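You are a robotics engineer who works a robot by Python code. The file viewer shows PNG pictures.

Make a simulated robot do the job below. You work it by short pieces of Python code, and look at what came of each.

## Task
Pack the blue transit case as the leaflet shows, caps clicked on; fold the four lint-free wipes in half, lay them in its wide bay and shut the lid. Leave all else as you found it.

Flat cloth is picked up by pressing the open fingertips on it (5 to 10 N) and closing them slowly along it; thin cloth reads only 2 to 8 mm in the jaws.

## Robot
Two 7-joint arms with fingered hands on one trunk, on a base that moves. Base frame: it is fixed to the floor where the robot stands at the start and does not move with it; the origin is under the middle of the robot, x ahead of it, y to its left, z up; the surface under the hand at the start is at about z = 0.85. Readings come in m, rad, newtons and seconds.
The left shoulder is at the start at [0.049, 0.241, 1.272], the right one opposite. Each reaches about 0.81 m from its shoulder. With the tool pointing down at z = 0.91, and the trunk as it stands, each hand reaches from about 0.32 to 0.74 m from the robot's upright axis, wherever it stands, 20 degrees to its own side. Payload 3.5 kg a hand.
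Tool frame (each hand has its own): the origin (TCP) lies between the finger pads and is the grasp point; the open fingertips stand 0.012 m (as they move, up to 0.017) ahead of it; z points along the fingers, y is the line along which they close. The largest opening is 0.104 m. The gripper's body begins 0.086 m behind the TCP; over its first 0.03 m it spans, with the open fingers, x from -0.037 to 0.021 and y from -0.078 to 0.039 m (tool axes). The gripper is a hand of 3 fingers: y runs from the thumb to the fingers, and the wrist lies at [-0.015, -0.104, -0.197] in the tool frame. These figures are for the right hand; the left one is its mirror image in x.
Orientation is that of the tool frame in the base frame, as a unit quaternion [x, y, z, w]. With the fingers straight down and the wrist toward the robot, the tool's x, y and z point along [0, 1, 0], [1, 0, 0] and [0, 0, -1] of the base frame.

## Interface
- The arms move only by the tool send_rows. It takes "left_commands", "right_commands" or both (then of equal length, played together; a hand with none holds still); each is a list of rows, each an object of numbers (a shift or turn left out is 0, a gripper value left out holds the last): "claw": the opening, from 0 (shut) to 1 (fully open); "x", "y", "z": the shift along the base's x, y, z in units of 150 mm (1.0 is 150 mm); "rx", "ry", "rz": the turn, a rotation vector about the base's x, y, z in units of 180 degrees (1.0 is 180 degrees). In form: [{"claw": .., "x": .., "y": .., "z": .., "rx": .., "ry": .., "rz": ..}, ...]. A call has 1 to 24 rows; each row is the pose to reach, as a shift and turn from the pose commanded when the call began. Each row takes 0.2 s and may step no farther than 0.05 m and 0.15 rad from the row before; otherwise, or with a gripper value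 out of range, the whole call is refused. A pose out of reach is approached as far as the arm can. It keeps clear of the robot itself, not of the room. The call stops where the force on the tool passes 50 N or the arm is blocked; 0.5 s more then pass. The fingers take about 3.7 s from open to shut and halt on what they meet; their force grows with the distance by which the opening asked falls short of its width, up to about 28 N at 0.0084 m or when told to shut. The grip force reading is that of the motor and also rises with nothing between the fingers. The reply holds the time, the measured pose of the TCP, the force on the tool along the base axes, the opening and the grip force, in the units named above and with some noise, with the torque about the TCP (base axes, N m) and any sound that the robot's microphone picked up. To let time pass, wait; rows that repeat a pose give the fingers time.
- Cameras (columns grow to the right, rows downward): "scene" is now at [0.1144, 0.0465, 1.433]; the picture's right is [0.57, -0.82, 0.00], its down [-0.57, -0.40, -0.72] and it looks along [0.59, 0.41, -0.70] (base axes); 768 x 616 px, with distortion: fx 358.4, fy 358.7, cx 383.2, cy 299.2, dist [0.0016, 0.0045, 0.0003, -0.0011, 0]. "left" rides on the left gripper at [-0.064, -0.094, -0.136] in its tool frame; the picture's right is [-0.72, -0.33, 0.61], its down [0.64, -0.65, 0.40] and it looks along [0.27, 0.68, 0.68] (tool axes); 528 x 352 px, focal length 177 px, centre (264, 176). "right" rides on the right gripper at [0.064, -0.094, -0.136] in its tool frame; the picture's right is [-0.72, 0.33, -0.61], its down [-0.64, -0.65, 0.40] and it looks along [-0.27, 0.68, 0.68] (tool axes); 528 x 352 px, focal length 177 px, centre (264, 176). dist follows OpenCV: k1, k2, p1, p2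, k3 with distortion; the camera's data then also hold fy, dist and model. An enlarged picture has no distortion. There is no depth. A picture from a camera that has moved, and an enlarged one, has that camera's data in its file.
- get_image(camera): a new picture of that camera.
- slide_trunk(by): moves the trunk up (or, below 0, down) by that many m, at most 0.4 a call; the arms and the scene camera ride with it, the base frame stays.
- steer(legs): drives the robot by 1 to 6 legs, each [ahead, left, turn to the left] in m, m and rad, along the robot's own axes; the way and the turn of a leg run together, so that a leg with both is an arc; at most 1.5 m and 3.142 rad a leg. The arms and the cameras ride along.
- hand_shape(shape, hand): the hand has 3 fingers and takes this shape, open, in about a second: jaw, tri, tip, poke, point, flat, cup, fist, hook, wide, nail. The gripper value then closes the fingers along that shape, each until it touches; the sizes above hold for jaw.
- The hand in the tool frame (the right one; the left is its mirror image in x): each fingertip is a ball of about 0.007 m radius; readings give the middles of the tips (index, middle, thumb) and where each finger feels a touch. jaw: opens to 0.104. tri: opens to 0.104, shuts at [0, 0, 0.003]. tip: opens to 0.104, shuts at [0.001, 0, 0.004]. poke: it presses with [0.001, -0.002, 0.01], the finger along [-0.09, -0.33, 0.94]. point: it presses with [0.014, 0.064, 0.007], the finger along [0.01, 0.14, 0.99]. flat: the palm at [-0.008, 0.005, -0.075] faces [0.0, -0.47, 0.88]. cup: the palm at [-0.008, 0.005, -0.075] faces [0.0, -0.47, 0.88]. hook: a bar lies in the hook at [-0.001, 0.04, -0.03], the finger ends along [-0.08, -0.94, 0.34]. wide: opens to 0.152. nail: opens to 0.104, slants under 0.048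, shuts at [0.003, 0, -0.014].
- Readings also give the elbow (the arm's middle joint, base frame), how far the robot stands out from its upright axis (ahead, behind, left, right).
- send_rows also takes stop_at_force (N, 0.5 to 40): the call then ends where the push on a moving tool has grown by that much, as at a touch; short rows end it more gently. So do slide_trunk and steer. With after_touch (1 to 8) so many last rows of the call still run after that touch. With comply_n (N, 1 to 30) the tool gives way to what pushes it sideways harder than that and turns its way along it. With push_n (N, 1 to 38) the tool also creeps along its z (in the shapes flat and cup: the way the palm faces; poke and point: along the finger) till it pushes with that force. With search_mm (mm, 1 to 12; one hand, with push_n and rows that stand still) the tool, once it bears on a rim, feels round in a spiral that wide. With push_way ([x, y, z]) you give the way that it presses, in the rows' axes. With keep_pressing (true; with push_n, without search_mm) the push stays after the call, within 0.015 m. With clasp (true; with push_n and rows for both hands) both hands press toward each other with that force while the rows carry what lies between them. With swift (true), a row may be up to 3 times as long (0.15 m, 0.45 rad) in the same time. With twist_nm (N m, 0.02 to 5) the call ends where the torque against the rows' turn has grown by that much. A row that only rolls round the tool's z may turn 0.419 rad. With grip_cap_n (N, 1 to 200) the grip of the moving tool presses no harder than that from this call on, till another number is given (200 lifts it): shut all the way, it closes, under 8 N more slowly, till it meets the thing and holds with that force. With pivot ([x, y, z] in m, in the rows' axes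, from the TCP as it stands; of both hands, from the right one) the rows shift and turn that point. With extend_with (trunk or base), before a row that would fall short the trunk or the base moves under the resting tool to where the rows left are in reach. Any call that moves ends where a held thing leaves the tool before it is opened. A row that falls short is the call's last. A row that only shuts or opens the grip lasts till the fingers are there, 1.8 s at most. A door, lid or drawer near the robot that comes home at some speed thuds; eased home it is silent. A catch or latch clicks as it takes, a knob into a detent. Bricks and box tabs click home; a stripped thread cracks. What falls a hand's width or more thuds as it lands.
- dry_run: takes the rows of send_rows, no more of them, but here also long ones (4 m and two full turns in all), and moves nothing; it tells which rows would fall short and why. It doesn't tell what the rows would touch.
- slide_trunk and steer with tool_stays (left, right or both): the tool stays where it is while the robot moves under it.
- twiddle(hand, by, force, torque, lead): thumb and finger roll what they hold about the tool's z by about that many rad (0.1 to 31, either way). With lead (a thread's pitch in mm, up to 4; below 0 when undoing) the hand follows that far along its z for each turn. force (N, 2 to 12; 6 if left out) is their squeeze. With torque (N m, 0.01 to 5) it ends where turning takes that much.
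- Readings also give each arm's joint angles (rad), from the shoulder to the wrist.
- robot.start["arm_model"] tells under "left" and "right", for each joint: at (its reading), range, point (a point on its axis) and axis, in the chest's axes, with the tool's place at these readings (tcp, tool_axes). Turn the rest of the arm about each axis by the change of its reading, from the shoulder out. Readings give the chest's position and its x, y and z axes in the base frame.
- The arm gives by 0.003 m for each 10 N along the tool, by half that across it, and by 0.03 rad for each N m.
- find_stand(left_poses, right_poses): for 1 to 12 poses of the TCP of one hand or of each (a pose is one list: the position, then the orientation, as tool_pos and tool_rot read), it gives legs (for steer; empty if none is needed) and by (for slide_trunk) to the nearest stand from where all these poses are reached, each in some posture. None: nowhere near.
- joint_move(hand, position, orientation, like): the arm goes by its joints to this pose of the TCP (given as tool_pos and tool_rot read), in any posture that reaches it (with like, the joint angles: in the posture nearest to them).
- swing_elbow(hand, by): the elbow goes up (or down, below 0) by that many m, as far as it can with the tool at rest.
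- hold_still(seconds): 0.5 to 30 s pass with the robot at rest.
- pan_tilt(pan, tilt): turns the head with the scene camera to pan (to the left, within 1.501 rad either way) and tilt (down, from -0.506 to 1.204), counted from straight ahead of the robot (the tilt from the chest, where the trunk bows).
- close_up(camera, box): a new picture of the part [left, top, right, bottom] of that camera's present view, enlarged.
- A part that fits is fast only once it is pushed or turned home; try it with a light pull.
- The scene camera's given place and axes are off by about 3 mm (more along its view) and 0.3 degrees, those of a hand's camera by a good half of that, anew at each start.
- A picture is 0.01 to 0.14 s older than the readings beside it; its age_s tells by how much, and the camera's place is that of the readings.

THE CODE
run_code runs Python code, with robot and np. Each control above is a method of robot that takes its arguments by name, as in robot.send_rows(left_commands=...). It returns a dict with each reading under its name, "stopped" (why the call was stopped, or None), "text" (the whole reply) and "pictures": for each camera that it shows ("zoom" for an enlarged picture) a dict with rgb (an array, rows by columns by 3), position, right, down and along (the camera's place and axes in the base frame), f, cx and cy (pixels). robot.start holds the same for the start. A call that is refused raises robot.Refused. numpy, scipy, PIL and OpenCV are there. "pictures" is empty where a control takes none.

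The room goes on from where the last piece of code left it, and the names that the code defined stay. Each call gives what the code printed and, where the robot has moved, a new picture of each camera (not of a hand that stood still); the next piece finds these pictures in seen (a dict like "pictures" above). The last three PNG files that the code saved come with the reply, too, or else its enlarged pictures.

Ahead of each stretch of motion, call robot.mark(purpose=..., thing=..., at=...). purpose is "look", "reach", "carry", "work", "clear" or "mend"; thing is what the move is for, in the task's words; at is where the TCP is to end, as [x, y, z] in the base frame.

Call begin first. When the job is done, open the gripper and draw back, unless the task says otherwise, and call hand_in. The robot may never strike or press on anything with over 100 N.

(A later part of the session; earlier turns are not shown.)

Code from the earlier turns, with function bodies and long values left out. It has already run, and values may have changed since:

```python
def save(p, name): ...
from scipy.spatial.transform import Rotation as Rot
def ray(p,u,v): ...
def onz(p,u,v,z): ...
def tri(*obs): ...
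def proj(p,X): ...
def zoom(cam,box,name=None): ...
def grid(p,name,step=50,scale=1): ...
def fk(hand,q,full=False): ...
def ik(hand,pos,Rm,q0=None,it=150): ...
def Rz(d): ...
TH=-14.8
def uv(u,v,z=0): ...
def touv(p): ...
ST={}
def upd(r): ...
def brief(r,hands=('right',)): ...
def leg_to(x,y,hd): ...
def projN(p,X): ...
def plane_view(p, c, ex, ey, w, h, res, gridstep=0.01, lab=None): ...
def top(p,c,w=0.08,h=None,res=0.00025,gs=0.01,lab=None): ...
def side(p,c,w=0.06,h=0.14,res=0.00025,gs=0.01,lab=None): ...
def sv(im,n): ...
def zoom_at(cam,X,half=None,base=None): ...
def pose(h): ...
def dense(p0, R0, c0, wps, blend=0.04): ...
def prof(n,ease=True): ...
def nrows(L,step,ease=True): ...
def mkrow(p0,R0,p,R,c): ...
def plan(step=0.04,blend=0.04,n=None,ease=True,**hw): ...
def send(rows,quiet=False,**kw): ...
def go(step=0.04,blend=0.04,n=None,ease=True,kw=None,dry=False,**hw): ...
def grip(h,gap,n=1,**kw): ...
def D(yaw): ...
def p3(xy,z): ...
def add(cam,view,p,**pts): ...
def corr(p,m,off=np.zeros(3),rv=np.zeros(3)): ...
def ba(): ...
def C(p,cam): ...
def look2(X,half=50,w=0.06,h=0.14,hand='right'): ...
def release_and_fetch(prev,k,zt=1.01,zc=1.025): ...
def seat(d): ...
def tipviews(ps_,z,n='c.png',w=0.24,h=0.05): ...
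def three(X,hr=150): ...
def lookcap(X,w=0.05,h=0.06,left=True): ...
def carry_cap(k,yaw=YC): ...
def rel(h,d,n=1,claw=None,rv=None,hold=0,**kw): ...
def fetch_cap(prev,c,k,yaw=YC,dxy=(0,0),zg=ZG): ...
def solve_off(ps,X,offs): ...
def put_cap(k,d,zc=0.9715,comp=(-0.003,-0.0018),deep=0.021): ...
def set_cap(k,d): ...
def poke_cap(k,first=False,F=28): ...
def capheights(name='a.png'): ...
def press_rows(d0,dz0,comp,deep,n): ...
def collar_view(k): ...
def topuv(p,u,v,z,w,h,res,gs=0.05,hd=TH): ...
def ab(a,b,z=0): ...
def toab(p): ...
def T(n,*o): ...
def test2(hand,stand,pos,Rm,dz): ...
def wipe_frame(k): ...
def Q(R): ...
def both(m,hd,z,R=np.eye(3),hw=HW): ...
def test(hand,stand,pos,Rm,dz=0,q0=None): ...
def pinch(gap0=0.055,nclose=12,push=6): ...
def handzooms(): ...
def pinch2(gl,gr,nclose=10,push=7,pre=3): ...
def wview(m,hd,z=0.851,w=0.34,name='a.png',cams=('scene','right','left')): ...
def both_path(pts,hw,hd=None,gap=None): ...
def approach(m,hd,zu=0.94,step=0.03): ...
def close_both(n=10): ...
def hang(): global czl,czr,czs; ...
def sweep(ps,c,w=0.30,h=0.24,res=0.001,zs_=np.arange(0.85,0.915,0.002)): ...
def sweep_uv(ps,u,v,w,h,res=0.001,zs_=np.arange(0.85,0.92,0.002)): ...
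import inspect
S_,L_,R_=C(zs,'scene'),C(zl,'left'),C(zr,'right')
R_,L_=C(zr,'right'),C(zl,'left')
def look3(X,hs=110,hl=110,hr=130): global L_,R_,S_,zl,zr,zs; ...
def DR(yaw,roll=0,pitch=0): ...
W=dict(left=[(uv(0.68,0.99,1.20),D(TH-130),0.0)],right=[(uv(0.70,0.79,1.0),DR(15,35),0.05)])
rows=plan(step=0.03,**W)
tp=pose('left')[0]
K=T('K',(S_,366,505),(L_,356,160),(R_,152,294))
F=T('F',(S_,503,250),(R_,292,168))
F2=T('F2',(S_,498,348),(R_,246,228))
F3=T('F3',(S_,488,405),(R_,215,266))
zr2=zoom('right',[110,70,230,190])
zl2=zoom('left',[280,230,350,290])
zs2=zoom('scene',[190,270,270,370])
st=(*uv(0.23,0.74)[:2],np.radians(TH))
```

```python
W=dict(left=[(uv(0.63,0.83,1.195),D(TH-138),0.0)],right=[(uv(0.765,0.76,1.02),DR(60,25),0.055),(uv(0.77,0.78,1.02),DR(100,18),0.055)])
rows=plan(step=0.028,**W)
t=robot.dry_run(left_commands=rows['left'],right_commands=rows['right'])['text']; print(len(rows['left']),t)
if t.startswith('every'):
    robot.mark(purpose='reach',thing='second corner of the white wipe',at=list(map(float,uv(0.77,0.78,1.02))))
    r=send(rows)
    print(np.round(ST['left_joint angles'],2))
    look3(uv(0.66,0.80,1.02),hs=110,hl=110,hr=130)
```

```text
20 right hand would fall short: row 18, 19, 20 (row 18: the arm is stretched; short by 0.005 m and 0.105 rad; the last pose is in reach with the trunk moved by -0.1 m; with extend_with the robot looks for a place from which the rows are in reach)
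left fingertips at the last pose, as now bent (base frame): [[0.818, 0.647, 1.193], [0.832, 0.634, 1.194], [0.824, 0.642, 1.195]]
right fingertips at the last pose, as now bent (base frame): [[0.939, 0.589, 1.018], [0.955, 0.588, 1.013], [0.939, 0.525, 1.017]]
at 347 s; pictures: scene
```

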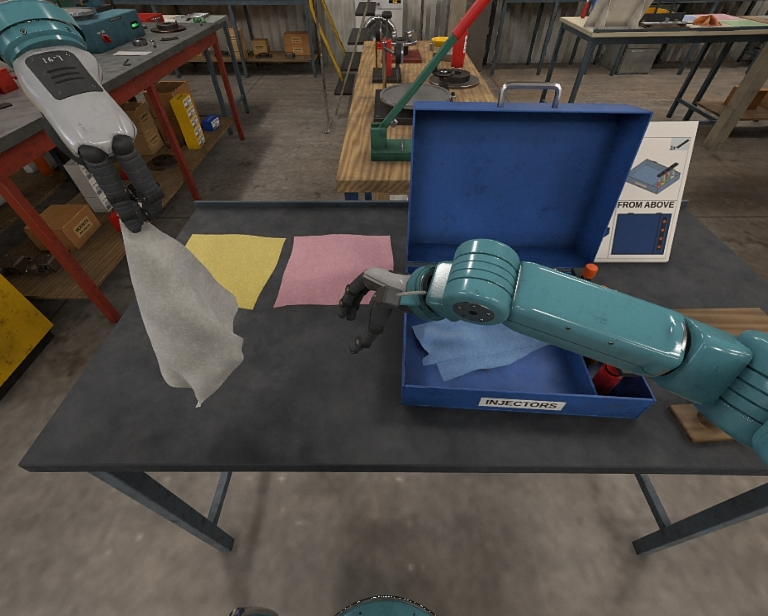

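```python
W=dict(left=[(uv(0.62,0.83,1.195),D(TH-138),0.0)],right=[(uv(0.745,0.76,1.015),DR(55,22),0.055),(uv(0.745,0.775,1.02),DR(92,12),0.055)])
rows=plan(step=0.028,**W)
t=robot.dry_run(left_commands=rows['left'],right_commands=rows['right'])['text']; print(len(rows['left']),t)
if t.startswith('every'):
    robot.mark(purpose='reach',thing='second corner of the white wipe',at=list(map(float,uv(0.745,0.775,1.02))))
    r=send(rows)
    print(np.round(ST['left_joint angles'],2))
    look3(uv(0.66,0.80,1.02),hs=110,hl=110,hr=130)
```

```text
18 every row is in reach
left fingertips at the last pose, as now bent (base frame): [[0.808, 0.65, 1.193], [0.822, 0.637, 1.194], [0.815, 0.644, 1.195]]
right fingertips at the last pose, as now bent (base frame): [[0.918, 0.591, 1.017], [0.934, 0.587, 1.014], [0.91, 0.527, 1.017]]
t=350.9 stop=None | left pos [0.8117 0.6445 1.1956] F [ 0.9  0.1 -0.2] T [0.02 0.12 0.05] gap 0.0000 gf 28.0 | right pos [0.9177 0.5592 1.02  ] F [-0.9 -0.4  0.5] T [ 0.   -0.11 -0.05] gap 0.0544 gf 0.0
[ 1.79  0.51 -1.25  1.55  2.31 -1.74 -1.15]
at 352 s; pictures: scene, right, left, a.png, b.png, c.png
```

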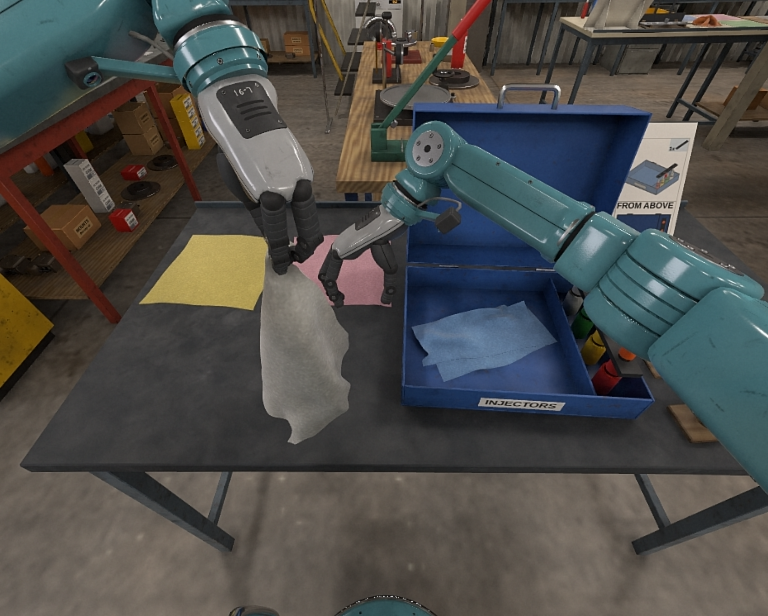

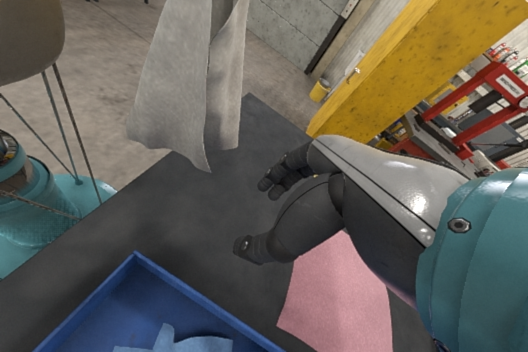

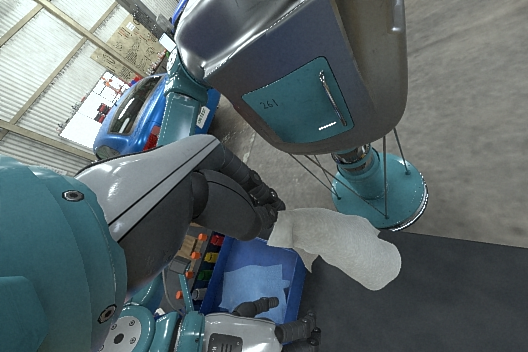

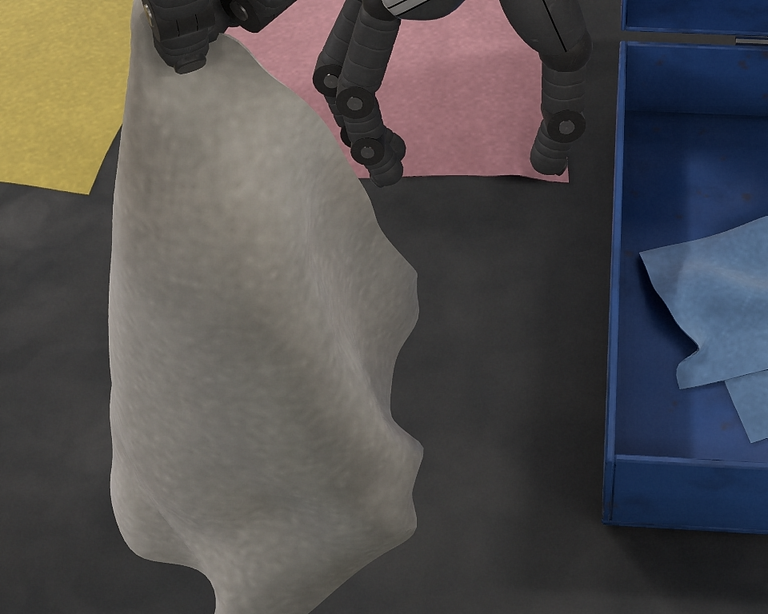

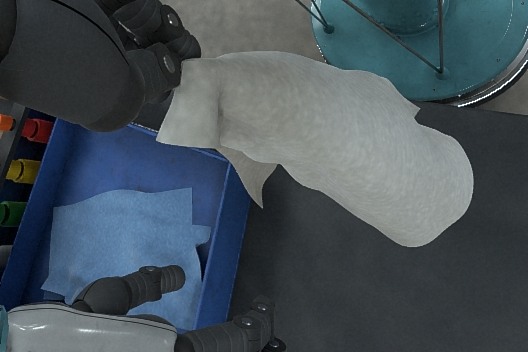

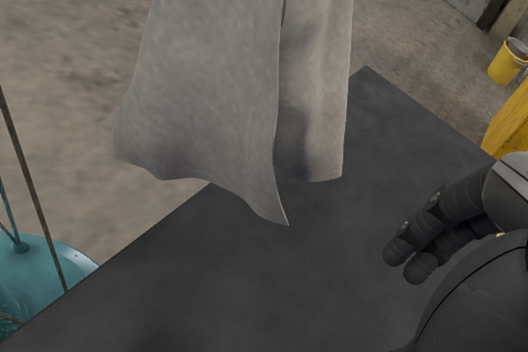

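```python
tp=pose('left')[0]
Dc=T('D',(L_,262,208),(R_,289,225)); print(np.linalg.norm(Dc-tp),proj(S_,Dc))
def epi(pA_,a,pB_,curve):
    # match point a in pA_ with a polyline in pB_
    best=None
    c=np.array(curve,float)
    for i in range(len(c)-1):
        for t in np.linspace(0,1,21):
            q=c[i]*(1-t)+c[i+1]*t
            X,e=tri((pA_,*a),(pB_,*q))
            if best is None or max(e)<best[0]: best=(max(e),X,q)
    return best
side_r=[(289,225),(279,195),(273,160),(275,120),(279,70),(281,10)]
for a in [(250,193),(238,175),(230,160),(217,149)]:
    e,X,q=epi(L_,a,R_,side_r); print('side',a,touv(X),round(e,4),q)
bot_r=[(289,225),(268,219),(240,197),(213,183),(198,178),(165,179),(115,158)]
for a in [(262,195),(264,183),(270,173),(277,165)]:
    e,X,q=epi(L_,a,R_,bot_r); print('bot',a,touv(X),round(e,4),q)
for a in [(417,272),(417,305),(400,345),(391,410),(423,450),(415,530)]:
    e,X,q=epi(S_,a,R_,bot_r); print('botS',a,touv(X),round(e,4),q)
print(touv(pose('right')[0]))
```

```text
D [0.8627 0.5944 1.004 ] ab [0.6314 0.836  1.004 ] uv [0.6823 0.7951 1.004 ] [0.0008, 0.0008]
0.2045324188832976 [410.6296 288.9606]
side (250, 193) [0.6746 0.7922 1.0202] 0.0001 [281.5 202.5]
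side (238, 175) [0.6645 0.7921 1.0418] 0.0001 [273.3  161.75]
side (230, 160) [0.656  0.7981 1.0674] 0.0001 [276.6 100. ]
side (217, 149) [0.6514 0.7995 1.0882] 0.0 [279.8  46. ]
bot (262, 195) [0.6749 0.7933 1.0026] 0.0001 [276.4 221.4]
bot (264, 183) [0.6666 0.793  1.0012] 0.0001 [262.4 214.6]
bot (270, 173) [0.6586 0.7954 0.9989] 0.0001 [251.2 205.8]
bot (277, 165) [0.6521 0.7985 0.9951] 0.0002 [244.2 200.3]
botS (417, 272) [0.6836 0.7908 1.0119] 0.0015 [289. 225.]
botS (417, 305) [0.6742 0.7919 1.0039] 0.0001 [274.3 220.8]
botS (400, 345) [0.6624 0.7988 0.993 ] 0.0001 [259.6 212.4]
botS (391, 410) [0.6333 0.8001 0.9905] 0.0001 [215.7 184.4]
botS (423, 450) [0.6155 0.7863 0.9908] 0.0001 [168.3 178.9]
botS (415, 530) [0.5888 0.7881 0.9791] 0.0001 [127.5  163.25]
[0.7444 0.7751 1.02  ]
at 352 s; pictures: none, as the robot has not moved
```

```python
RD=DR(68,42); pD=uv(0.657,0.795,1.017)
W=dict(right=[(uv(0.70,0.792,1.02),DR(76,32),0.055),(pD,RD,0.05)])
rows=plan(step=0.018,**W)
t=robot.dry_run(right_commands=rows['right'])['text']; print(len(rows['right']),t)
if t.startswith('every'):
    robot.mark(purpose='reach',thing='second corner of the white wipe',at=list(map(float,pD)))
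    r=send(rows)
    look3(uv(0.66,0.80,1.02),hs=80,hl=90,hr=90)
```

```text
Traceback (most recent call last):
  File "code126", line 4, in <module>
    t=robot.dry_run(right_commands=rows['right'])['text']; print(len(rows['right']),t)
      ~~~~~~~~~~~~~^^^^^^^^^^^^^^^^^^^^^^^^^^^^^^
Refused: the rows must be a list of 1 to 24 entries
at 352 s; pictures: none, as the robot has not moved
```

```python
rows=plan(step=0.028,**W)
t=robot.dry_run(right_commands=rows['right'])['text']; print(len(rows['right']),t)
if t.startswith('every'):
    robot.mark(purpose='reach',thing='second corner of the white wipe',at=list(map(float,pD)))
    r=send(rows)
    look3(uv(0.66,0.80,1.02),hs=80,hl=90,hr=90)
```

```text
Traceback (most recent call last):
  File "code127", line 2, in <module>
    t=robot.dry_run(right_commands=rows['right'])['text']; print(len(rows['right']),t)
      ~~~~~~~~~~~~~^^^^^^^^^^^^^^^^^^^^^^^^^^^^^^
Refused: the rows must be a list of 1 to 24 entries
at 352 s; pictures: none, as the robot has not moved
```

```python
print(len(rows['right'])); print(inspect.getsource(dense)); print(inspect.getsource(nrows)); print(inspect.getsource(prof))
R0=pose('right')[1]
for Rm in (DR(76,32),RD): print(np.degrees(Rot.from_matrix(Rm@R0.T).magnitude()))
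print(type(RD),type(D),pD)
```

```text
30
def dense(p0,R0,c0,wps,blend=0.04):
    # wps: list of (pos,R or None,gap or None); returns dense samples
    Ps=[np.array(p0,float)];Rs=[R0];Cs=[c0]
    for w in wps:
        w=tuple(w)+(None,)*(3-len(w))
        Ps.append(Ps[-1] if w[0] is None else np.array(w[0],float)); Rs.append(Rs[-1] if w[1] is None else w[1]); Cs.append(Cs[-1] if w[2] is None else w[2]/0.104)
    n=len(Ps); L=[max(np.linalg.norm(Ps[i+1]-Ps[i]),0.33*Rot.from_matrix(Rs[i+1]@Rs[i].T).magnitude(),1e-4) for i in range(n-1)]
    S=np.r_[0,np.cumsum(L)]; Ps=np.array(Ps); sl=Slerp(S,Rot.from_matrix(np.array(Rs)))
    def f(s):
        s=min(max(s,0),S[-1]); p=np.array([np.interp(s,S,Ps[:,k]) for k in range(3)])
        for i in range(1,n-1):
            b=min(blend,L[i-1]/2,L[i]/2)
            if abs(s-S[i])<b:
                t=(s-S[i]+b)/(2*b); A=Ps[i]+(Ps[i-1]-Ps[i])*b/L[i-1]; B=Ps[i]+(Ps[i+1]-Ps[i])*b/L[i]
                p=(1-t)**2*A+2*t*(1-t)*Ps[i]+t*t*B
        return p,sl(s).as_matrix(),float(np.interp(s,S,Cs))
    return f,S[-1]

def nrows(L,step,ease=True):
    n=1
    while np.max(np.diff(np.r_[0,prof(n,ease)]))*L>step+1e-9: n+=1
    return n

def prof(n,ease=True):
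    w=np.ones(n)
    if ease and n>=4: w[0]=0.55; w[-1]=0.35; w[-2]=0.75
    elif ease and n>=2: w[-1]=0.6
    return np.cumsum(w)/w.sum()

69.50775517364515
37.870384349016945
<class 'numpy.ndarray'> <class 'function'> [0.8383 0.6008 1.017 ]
at 352 s; pictures: none, as the robot has not moved
```

```python
print(np.round(R0,3)); print(np.round(DR(92,12),3)); print(np.round(DR(76,32),3)); print(np.round(D(0),3)); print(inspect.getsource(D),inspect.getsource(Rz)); print(ST['right_tool_rot'])
```

```text
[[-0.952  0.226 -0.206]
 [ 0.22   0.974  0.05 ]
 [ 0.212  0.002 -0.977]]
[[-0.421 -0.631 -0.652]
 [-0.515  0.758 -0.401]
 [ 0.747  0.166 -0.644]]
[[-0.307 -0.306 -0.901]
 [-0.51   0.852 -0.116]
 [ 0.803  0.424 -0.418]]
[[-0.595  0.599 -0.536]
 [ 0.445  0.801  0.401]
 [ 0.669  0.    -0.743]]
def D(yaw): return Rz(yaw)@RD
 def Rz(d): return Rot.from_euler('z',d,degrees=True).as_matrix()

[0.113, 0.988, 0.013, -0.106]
at 352 s; pictures: none, as the robot has not moved
```

```python
RD=np.array([[0.,1,0],[1,0,0],[0,0,-1]])
print(np.degrees(Rot.from_matrix(DR(92,12)@pose('right')[1].T).magnitude()))
Rpin=DR(68,42); pD=uv(0.657,0.795,1.017)
W=dict(right=[(uv(0.70,0.792,1.02),DR(76,32),0.055),(pD,Rpin,0.05)])
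rows=plan(step=0.025,**W)
t=robot.dry_run(right_commands=rows['right'])['text']; print(len(rows['right']),t)
if t.startswith('every'):
    robot.mark(purpose='reach',thing='second corner of the white wipe',at=list(map(float,pD)))
    r=send(rows)
    look3(uv(0.66,0.80,1.02),hs=80,hl=90,hr=90)
```

```text
0.37988099526673474
11 every row is in reach
right fingertips at the last pose, as now bent (base frame): [[0.853, 0.631, 1.018], [0.863, 0.624, 1.007], [0.816, 0.573, 1.015]]
t=356.1 stop=None | right pos [0.8382 0.5998 1.0175] F [ 0.5 -0.6  0.3] T [-0.03  0.09  0.13] gap 0.0500 gf 0.0
at 356 s; pictures: scene, right, a.png, b.png, c.png
```

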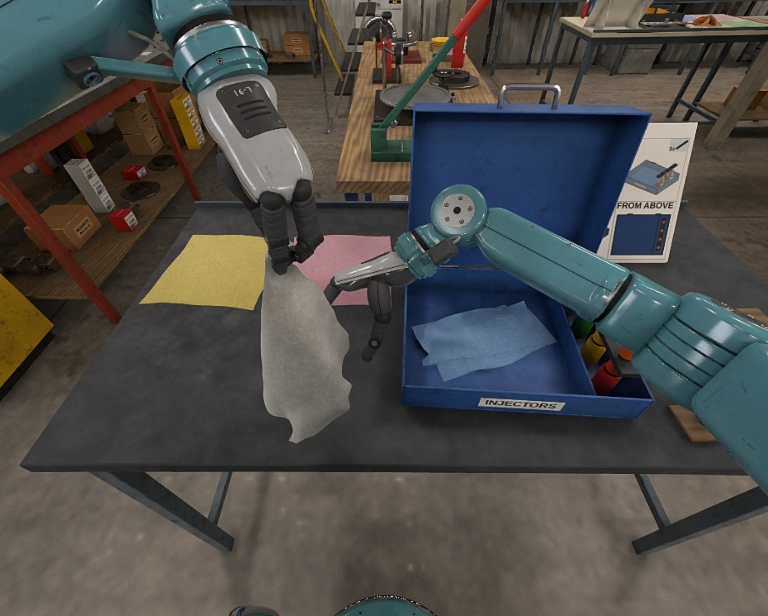

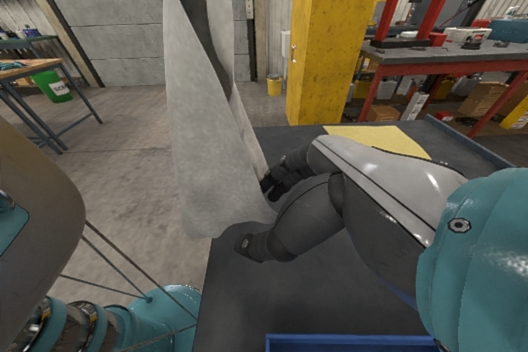

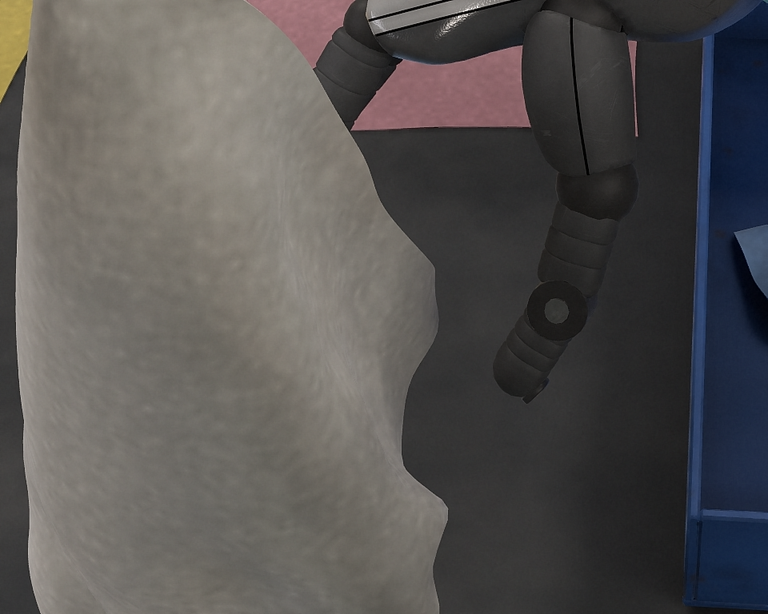

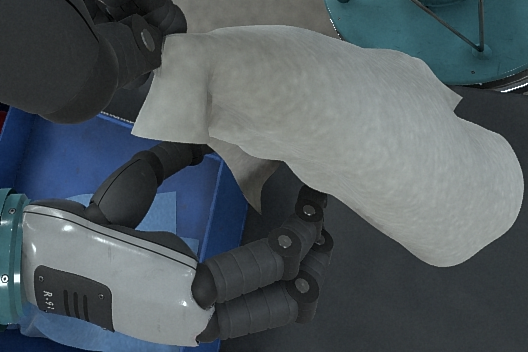

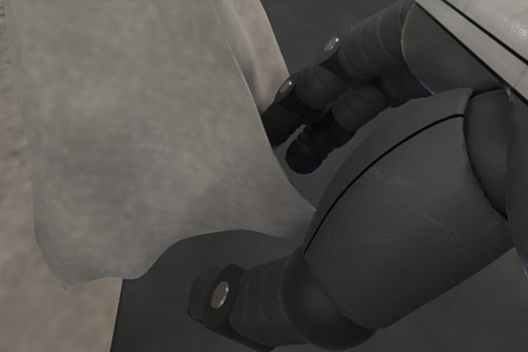

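```python
robot.mark(purpose='work',thing='white wipe, spread it by two corners',at=list(map(float,uv(0.70,0.83,1.15))))
grip('right',0.0,n=1); print(ST['right_fingertips'])
look3(uv(0.66,0.80,1.02),hs=80,hl=90,hr=90)
```

```text
t=358.5 stop=None | right pos [0.8382 0.5997 1.0175] F [ 0.6 -0.6  0.7] T [-0.05  0.09  0.14] gap 0.0000 gf 27.9
[[0.0067, 0.0031, 0.0048], [-0.0109, 0.0021, 0.0029], [-0.0005, -0.0069, 0.0039]]
at 359 s; pictures: scene, right, a.png, b.png, c.png
```

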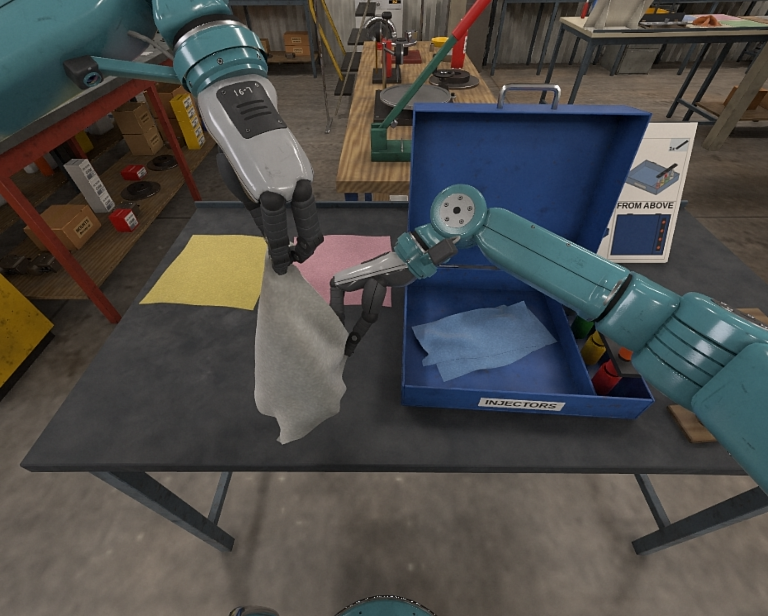

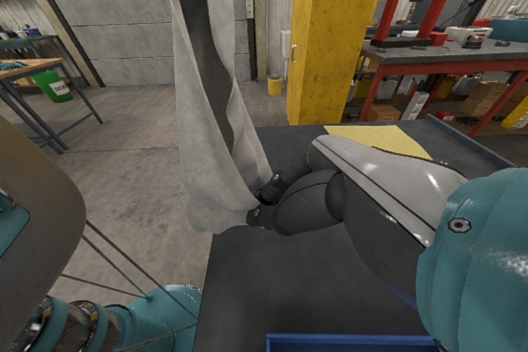

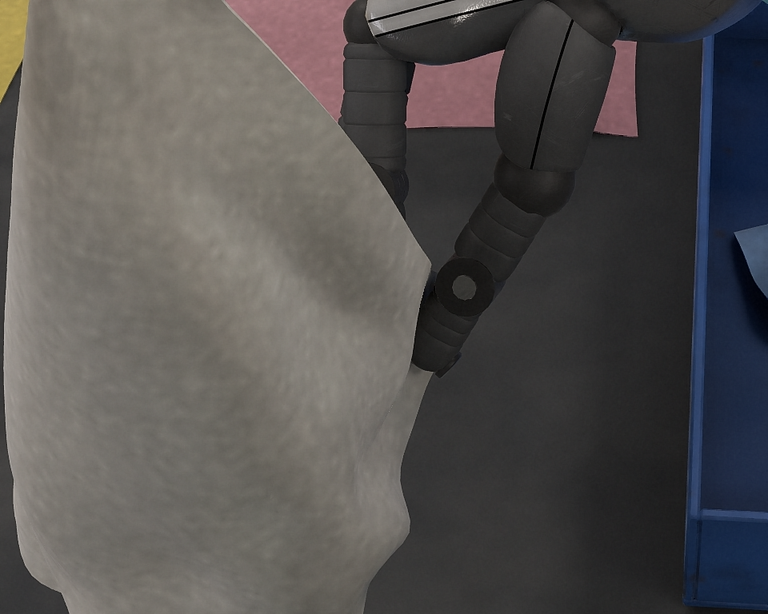

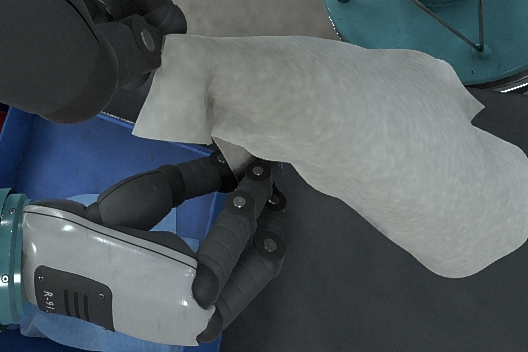

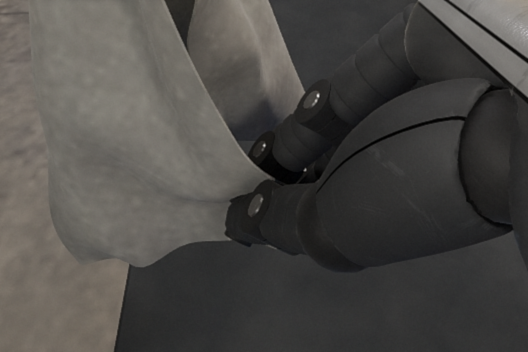

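```python
W=dict(left=[(uv(0.665,0.915,1.18),D(TH-100),0.0),(uv(0.71,1.0,1.15),D(TH-60),0.0)],right=[(uv(0.69,0.805,1.06),DR(40,33),0.0),(uv(0.71,0.83,1.15),DR(12,22),0.0)])
rows=plan(step=0.03,**W)
t=robot.dry_run(left_commands=rows['left'],right_commands=rows['right'])['text']; print(len(rows['left']),t)
pl,pr_=pose('left')[0],pose('right')[0]
print([round(float(np.linalg.norm(pl+0.15*np.array([a['x'],a['y'],a['z']])-pr_-0.15*np.array([b['x'],b['y'],b['z']]))),3) for a,b in zip(rows['left'],rows['right'])])
if t.startswith('every'):
    r=send(rows)
    look3(uv(0.71,0.915,1.03),hs=140,hl=150,hr=150)
```

```text
17 every row is in reach
left fingertips at the last pose, as now bent (base frame): [[0.935, 0.783, 1.147], [0.951, 0.794, 1.149], [0.942, 0.788, 1.15]]
right fingertips at the last pose, as now bent (base frame): [[0.902, 0.629, 1.148], [0.898, 0.611, 1.142], [0.893, 0.624, 1.146]]
[0.182, 0.177, 0.173, 0.17, 0.167, 0.166, 0.165, 0.163, 0.16, 0.156, 0.154, 0.153, 0.155, 0.158, 0.163, 0.167, 0.17]
t=364.7 stop=None | left pos [0.9414 0.7856 1.1498] F [ 0.1 -1.2  0.4] T [ 0.17  0.02 -0.02] gap 0.0000 gf 27.9 | right pos [0.8987 0.6221 1.1496] F [-0.7  0.5  0.6] T [-0.1  -0.04  0.  ] gap 0.0000 gf 28.1
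at 366 s; pictures: scene, right, left, a.png, b.png, c.png
```

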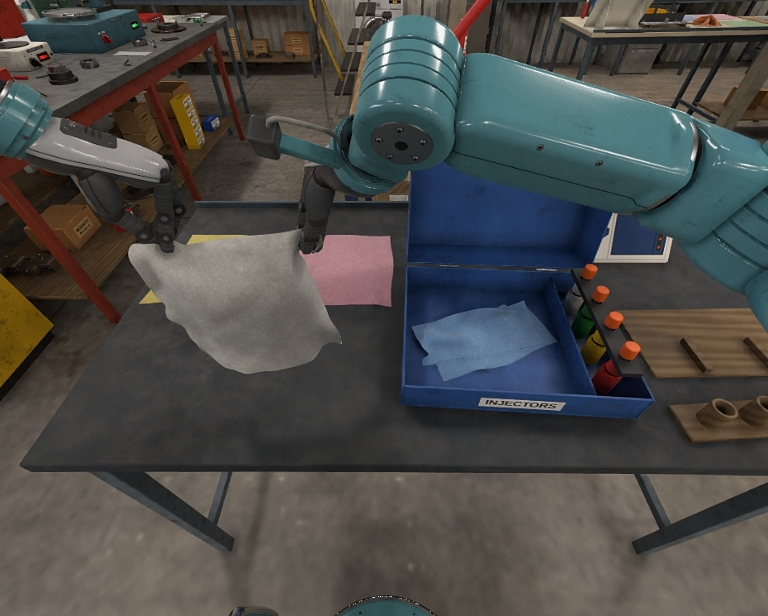

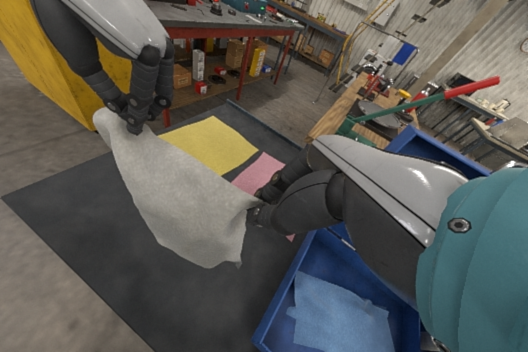

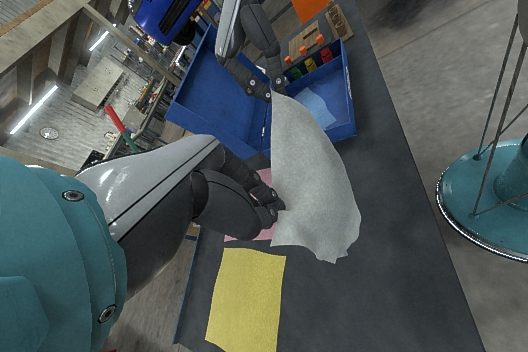

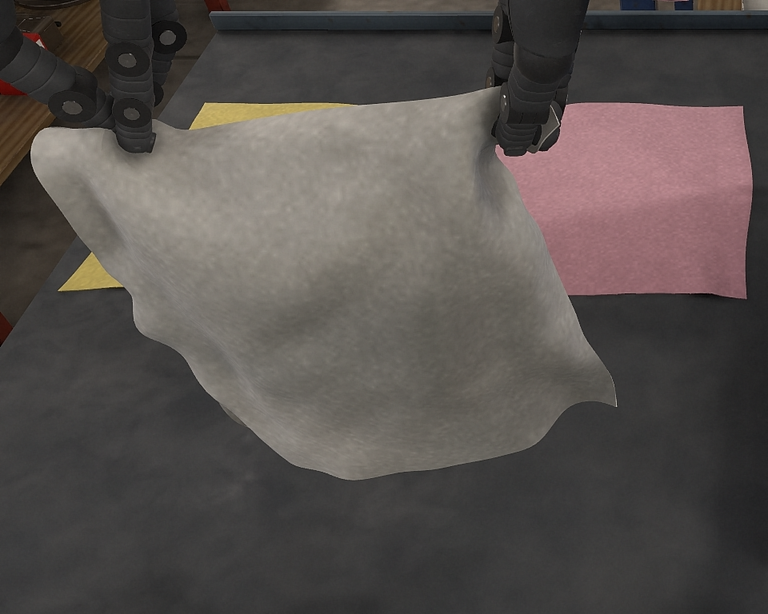

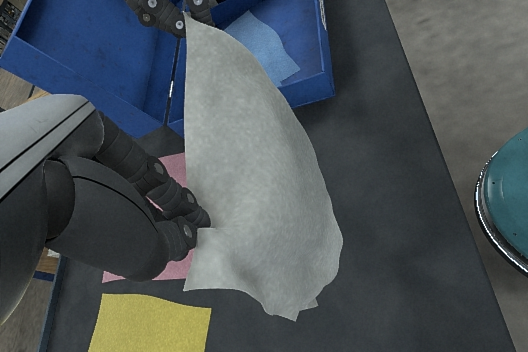

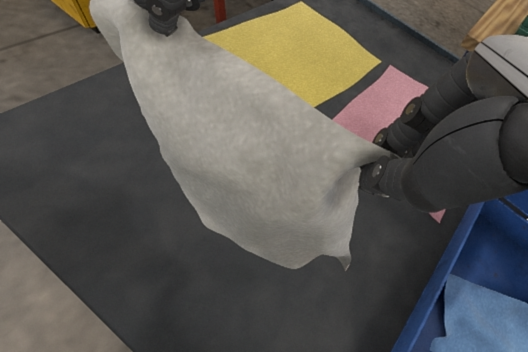

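```python
Kc=T('K',(S_,617,406),(R_,348,270))
zl2=zoom('left',[300,215,375,275]); save(zl2,'b.png')
zs2=zoom('scene',[150,280,260,380]); save(zs2,'a.png')
for q in [(296,321),(317,303),(184,291),(342,240)]:
    print(q,[(touv(onz(L_,*q,z)),np.round(proj(S_,onz(L_,*q,z)))) for z in (0.9,0.95,1.0,1.05,1.14)])
for a in [(350,480),(530,448),(296,465)]:
    e,X,q=epi(S_,a,R_,[(348,270),(322,257),(298,269),(250,249),(207,225),(160,152)]); print('botS',a,touv(X),round(e,4),q)
```

```text
K [0.906  0.5955 0.9288] ab [0.6721 0.8507 0.9288] uv [0.7238 0.8072 0.9288] [0.0005, 0.0005]
(296, 321) [(array([0.7358, 1.033 , 0.9   ]), array([267., 418.])), (array([0.7193, 1.0354, 0.95  ]), array([225., 390.])), (array([0.7027, 1.0378, 1.    ]), array([175., 357.])), (array([0.6862, 1.0402, 1.05  ]), array([115., 317.])), (array([0.6565, 1.0446, 1.14  ]), array([-28., 222.]))]
(317, 303) [(array([0.7112, 1.0142, 0.9   ]), array([285., 450.])), (array([0.6979, 1.019 , 0.95  ]), array([240., 420.])), (array([0.6845, 1.0239, 1.    ]), array([188., 384.])), (array([0.6712, 1.0287, 1.05  ]), array([126., 341.])), (array([0.6472, 1.0375, 1.14  ]), array([-23., 238.]))]
(184, 291) [(array([0.8912, 1.0014, 0.9   ]), array([379., 248.])), (array([0.8546, 1.0079, 0.95  ]), array([337., 232.])), (array([0.818 , 1.0144, 1.    ]), array([286., 213.])), (array([0.7814, 1.0209, 1.05  ]), array([225., 190.])), (array([0.7155, 1.0326, 1.14  ]), array([ 70., 133.]))]
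(342, 240) [(array([0.6759, 0.9484, 0.9   ]), array([377., 500.])), (array([0.6671, 0.9617, 0.95  ]), array([325., 465.])), (array([0.6583, 0.9751, 1.    ]), array([264., 425.])), (array([0.6496, 0.9884, 1.05  ]), array([192., 376.])), (array([0.6338, 1.0125, 1.14  ]), array([ 23., 262.]))]
botS (350, 480) [0.6708 0.9537 0.9297] 0.0008 [207. 225.]
botS (530, 448) [0.6921 0.8553 0.9305] 0.0001 [293.2 267. ]
botS (296, 465) [0.6779 0.9855 0.934 ] 0.0005 [190.55 199.45]
at 367 s; pictures: b.png, a.png
```

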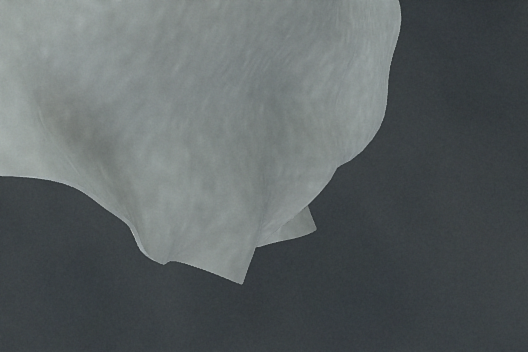

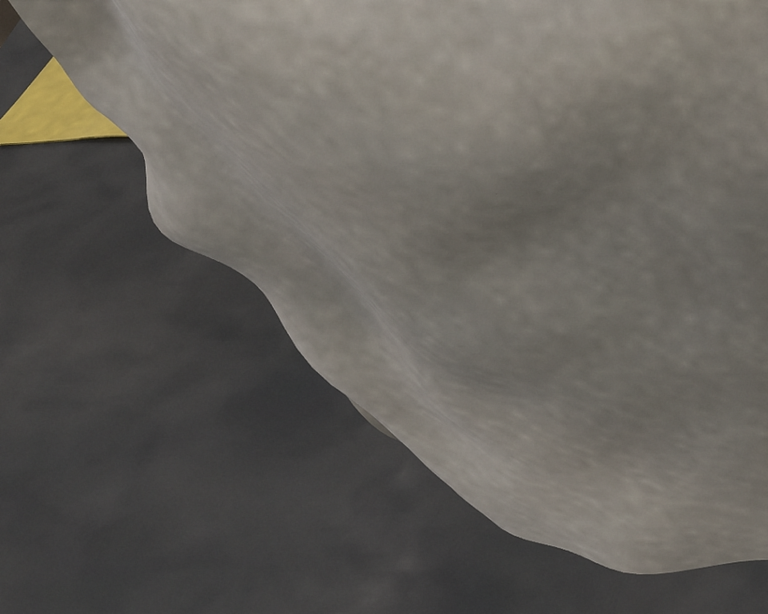

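```python
RL_=D(TH-60); RR_=DR(12,22)
def wp2(pts,vl,vr,RL,RR,gap=0.0):
    return dict(left=[(uv(u,vl,z),RL,gap) for u,z in pts],right=[(uv(u,vr,z),RR,gap) for u,z in pts])
W=wp2([(0.82,1.11),(0.80,1.07),(0.745,1.01),(0.635,0.94)],1.0,0.828,RL_,RR_)
rows=plan(step=0.019,blend=0.03,**W)
t=robot.dry_run(left_commands=rows['left'],right_commands=rows['right'])['text']; print(len(rows['left']),t)
if t.startswith('every'):
    robot.mark(purpose='work',thing='white wipe, lay its lower half on the table to fold it',at=list(map(float,uv(0.635,0.828,0.94))))
    r=send(rows)
    look3(uv(0.72,0.915,0.87),hs=110,hl=150,hr=150)
```

```text
22 every row is in reach
left fingertips at the last pose, as now bent (base frame): [[0.863, 0.801, 0.937], [0.879, 0.813, 0.939], [0.87, 0.807, 0.94]]
right fingertips at the last pose, as now bent (base frame): [[0.829, 0.645, 0.939], [0.824, 0.628, 0.933], [0.82, 0.64, 0.937]]
t=371.7 stop=None | left pos [0.8691 0.8042 0.9398] F [ 1.  -0.7  0.4] T [ 0.08  0.15 -0.08] gap 0.0000 gf 27.7 | right pos [0.8248 0.6381 0.9397] F [-0.1  0.6  0.4] T [-0.07  0.02  0.07] gap 0.0000 gf 28.2
at 372 s; pictures: scene, right, left, a.png, b.png, c.png
```

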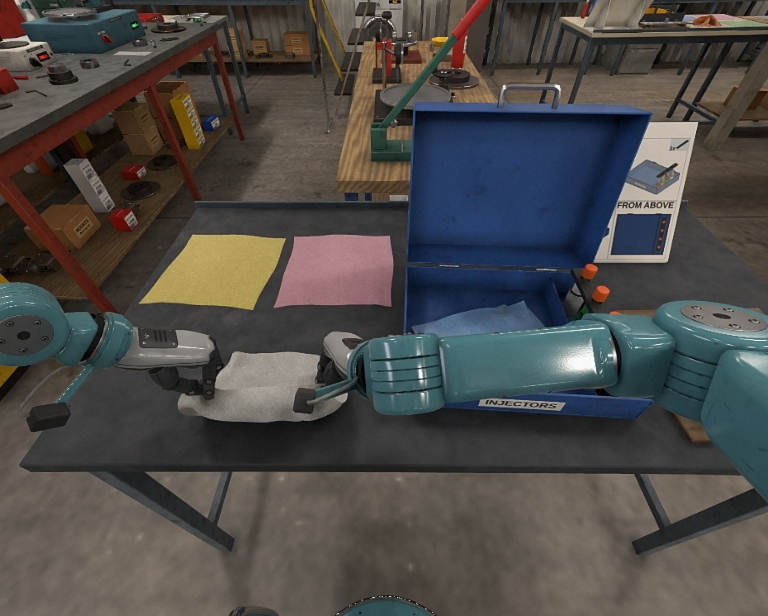

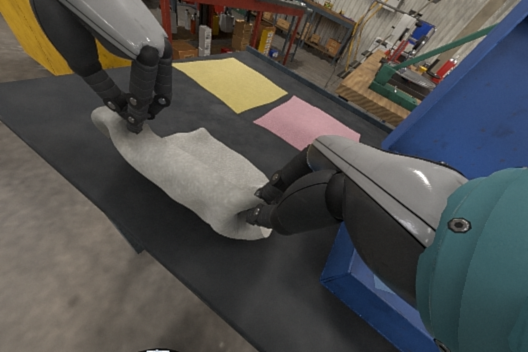

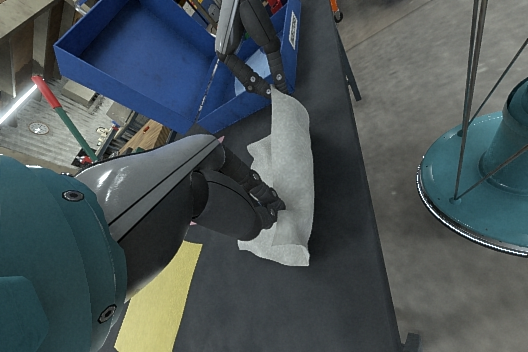

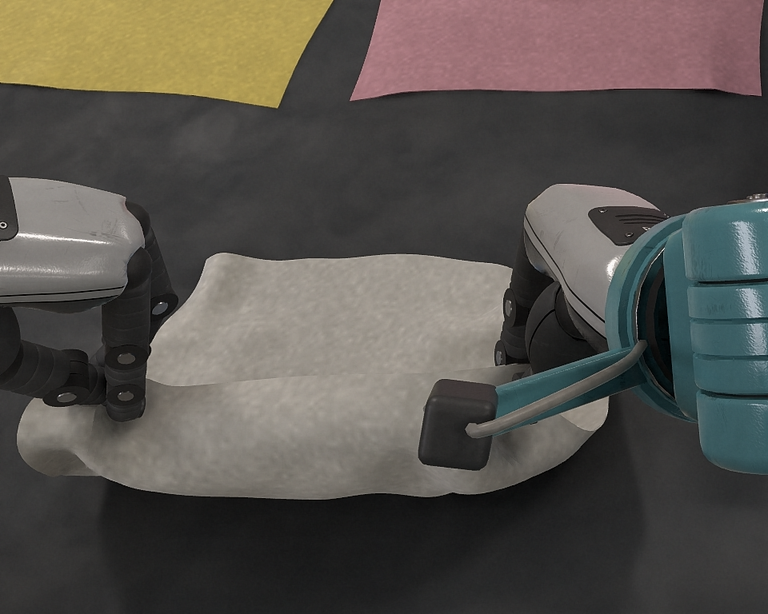

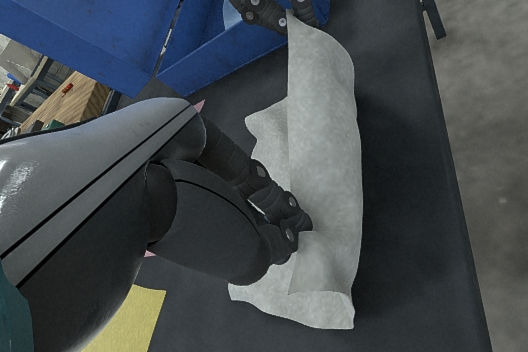

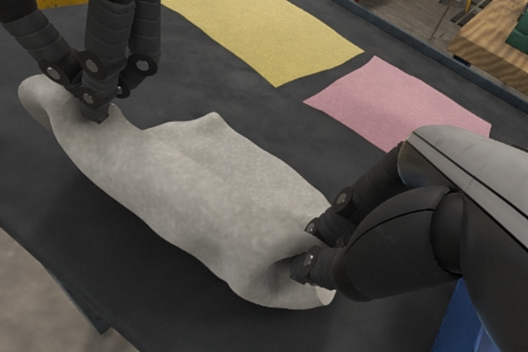

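```python
Bc=T('B',(S_,218,253),(L_,228,284),(R_,216,112))
for z in (0.852,0.86): print('K',touv(onz(L_,244,118,z)))
for z in (0.92,0.93,0.94): X=onz(L_,289,292,z); print('A',touv(X),proj(S_,X),proj(R_,X))
ims=[topuv(C(seen[c],c) if c!='scene' else S_,0.70,0.92,0.853,0.36,0.30,0.36/500,gs=0.025) for c in ('scene','left','right')]
sv(np.hstack(ims),'a.png')
zl2=zoom('left',[225,205,325,280]); save(zl2,'b.png')
zl3=zoom('left',[230,65,330,165]); save(zl3,'c.png')
```

```text
B [0.9949 0.7878 0.8618] ab [0.6959 1.0612 0.8618] uv [0.7607 1.0158 0.8618] [0.0012, 0.0004, 0.001]
K [0.7835 0.8075 0.852 ]
K [0.7745 0.8161 0.86  ]
A [0.6462 1.0299 0.92  ] [ 71.7976 388.1119] [87.4136 93.6321]
A [0.6389 1.0312 0.93  ] [ 53.4189 391.2918] [71.6532 83.6519]
A [0.6316 1.0324 0.94  ] [ 34.1747 394.6215] [54.0138 72.4817]
at 372 s; pictures: a.png, b.png, c.png
```

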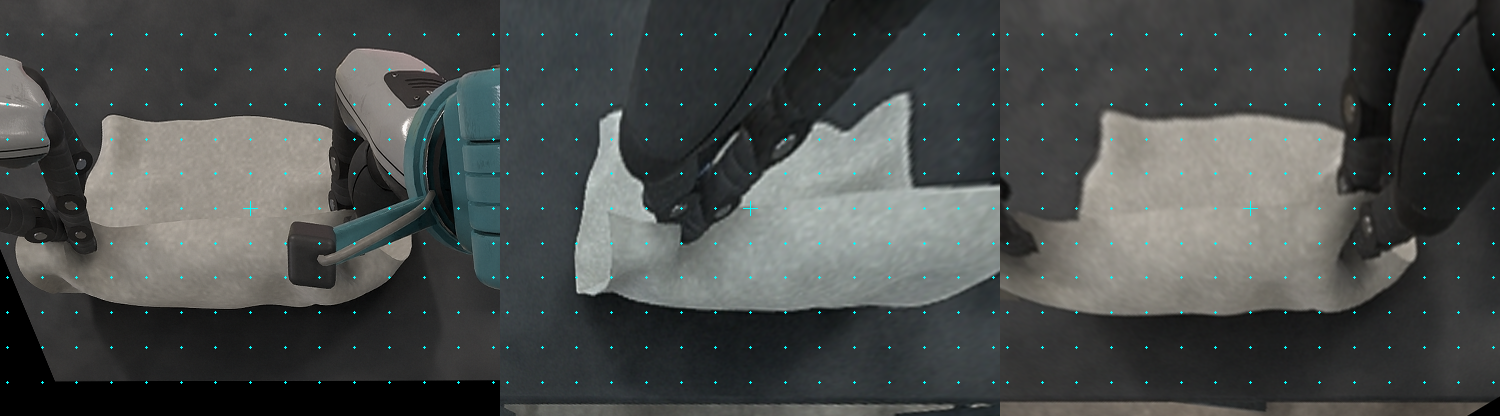

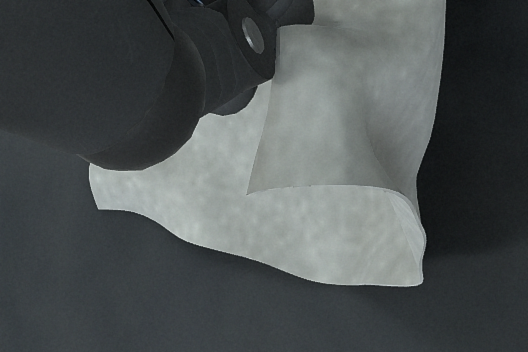

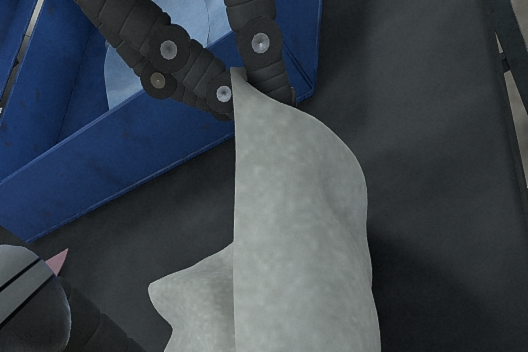

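```python
W=dict(left=[(uv(0.70,0.996,0.935),RL_,0.0),(uv(0.748,0.992,0.895),RL_,0.0)],right=[(uv(0.70,0.824,0.935),RR_,0.0),(uv(0.752,0.82,0.895),DR(8,16),0.0)])
robot.mark(purpose='work',thing='white wipe, fold it in half',at=list(map(float,uv(0.752,0.82,0.895))))
r=go(step=0.017,blend=0.03,**W)
look3(uv(0.72,0.915,0.87),hs=100,hl=130,hr=130)
```

```text
t=374.1 stop=None | left pos [0.977  0.7679 0.8954] F [-0.4 -0.6  0.2] T [ 0.09 -0.04  0.04] gap 0.0000 gf 28.0 | right pos [0.9368 0.6002 0.8947] F [-0.5  0.8  1. ] T [-0.14  0.04  0.  ] gap 0.0000 gf 28.0
at 374 s; pictures: scene, right, left, a.png, b.png, c.png
```

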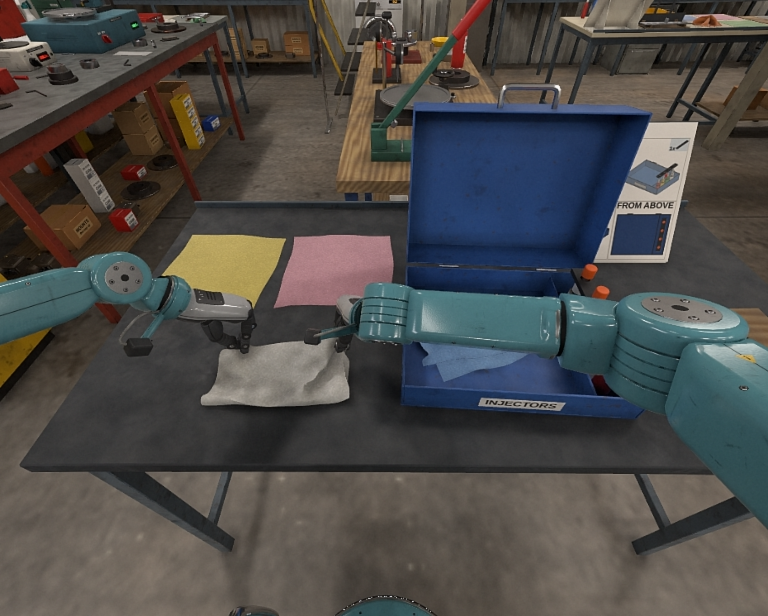

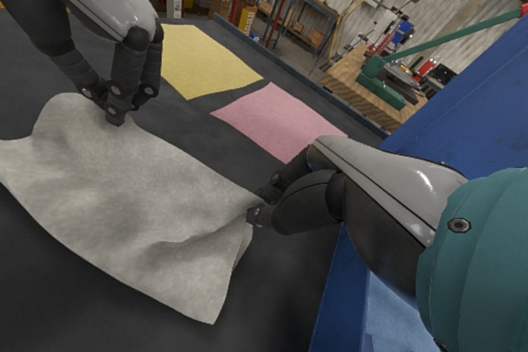

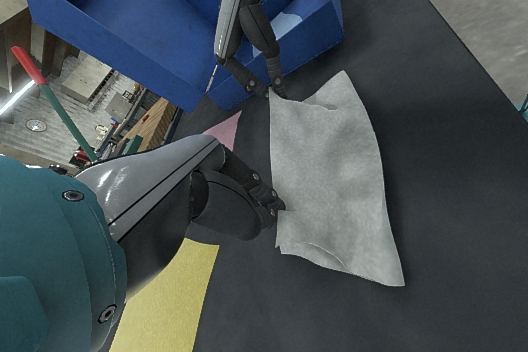

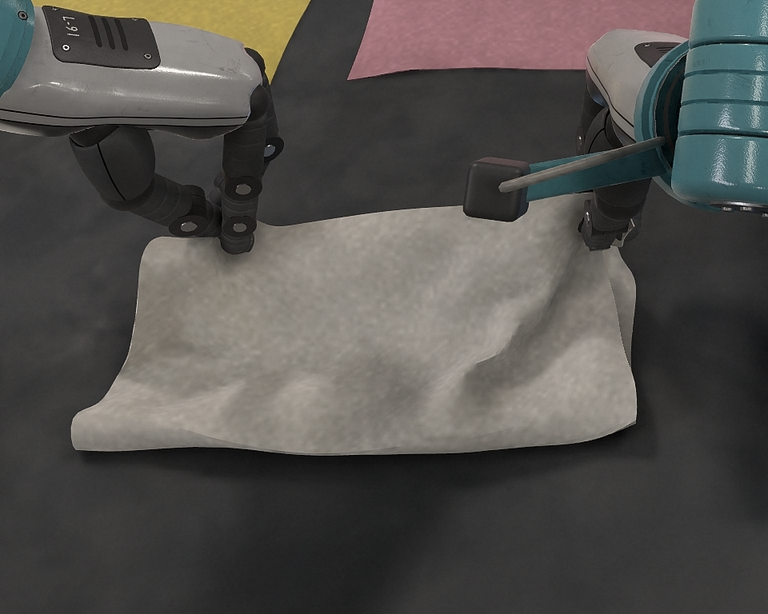

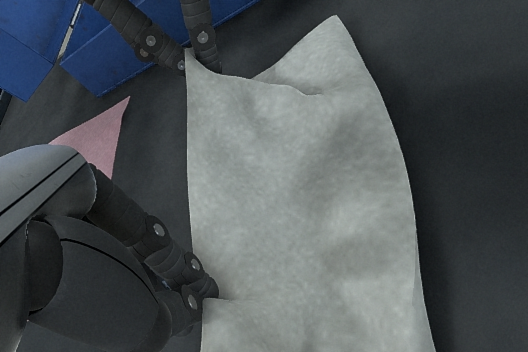

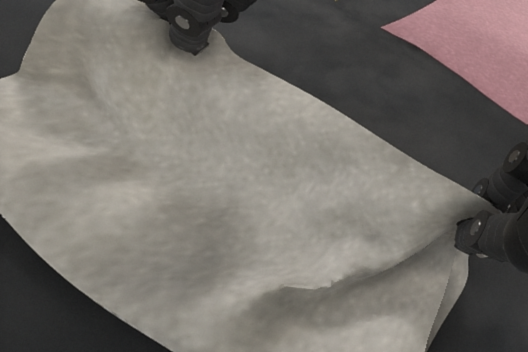

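```python
zl2=zoom('left',[245,215,335,280]); save(zl2,'b.png'); L2=C(zl2,'left')
print(proj(L2,Bc))
ims=[topuv(C(seen[c],c) if c!='scene' else S_,0.72,0.92,0.856,0.36,0.30,0.36/500,gs=0.025) for c in ('scene','left','right')]
sv(np.hstack(ims),'a.png')
```

```text
[204.0214 137.5707]
at 374 s; pictures: b.png, a.png
```

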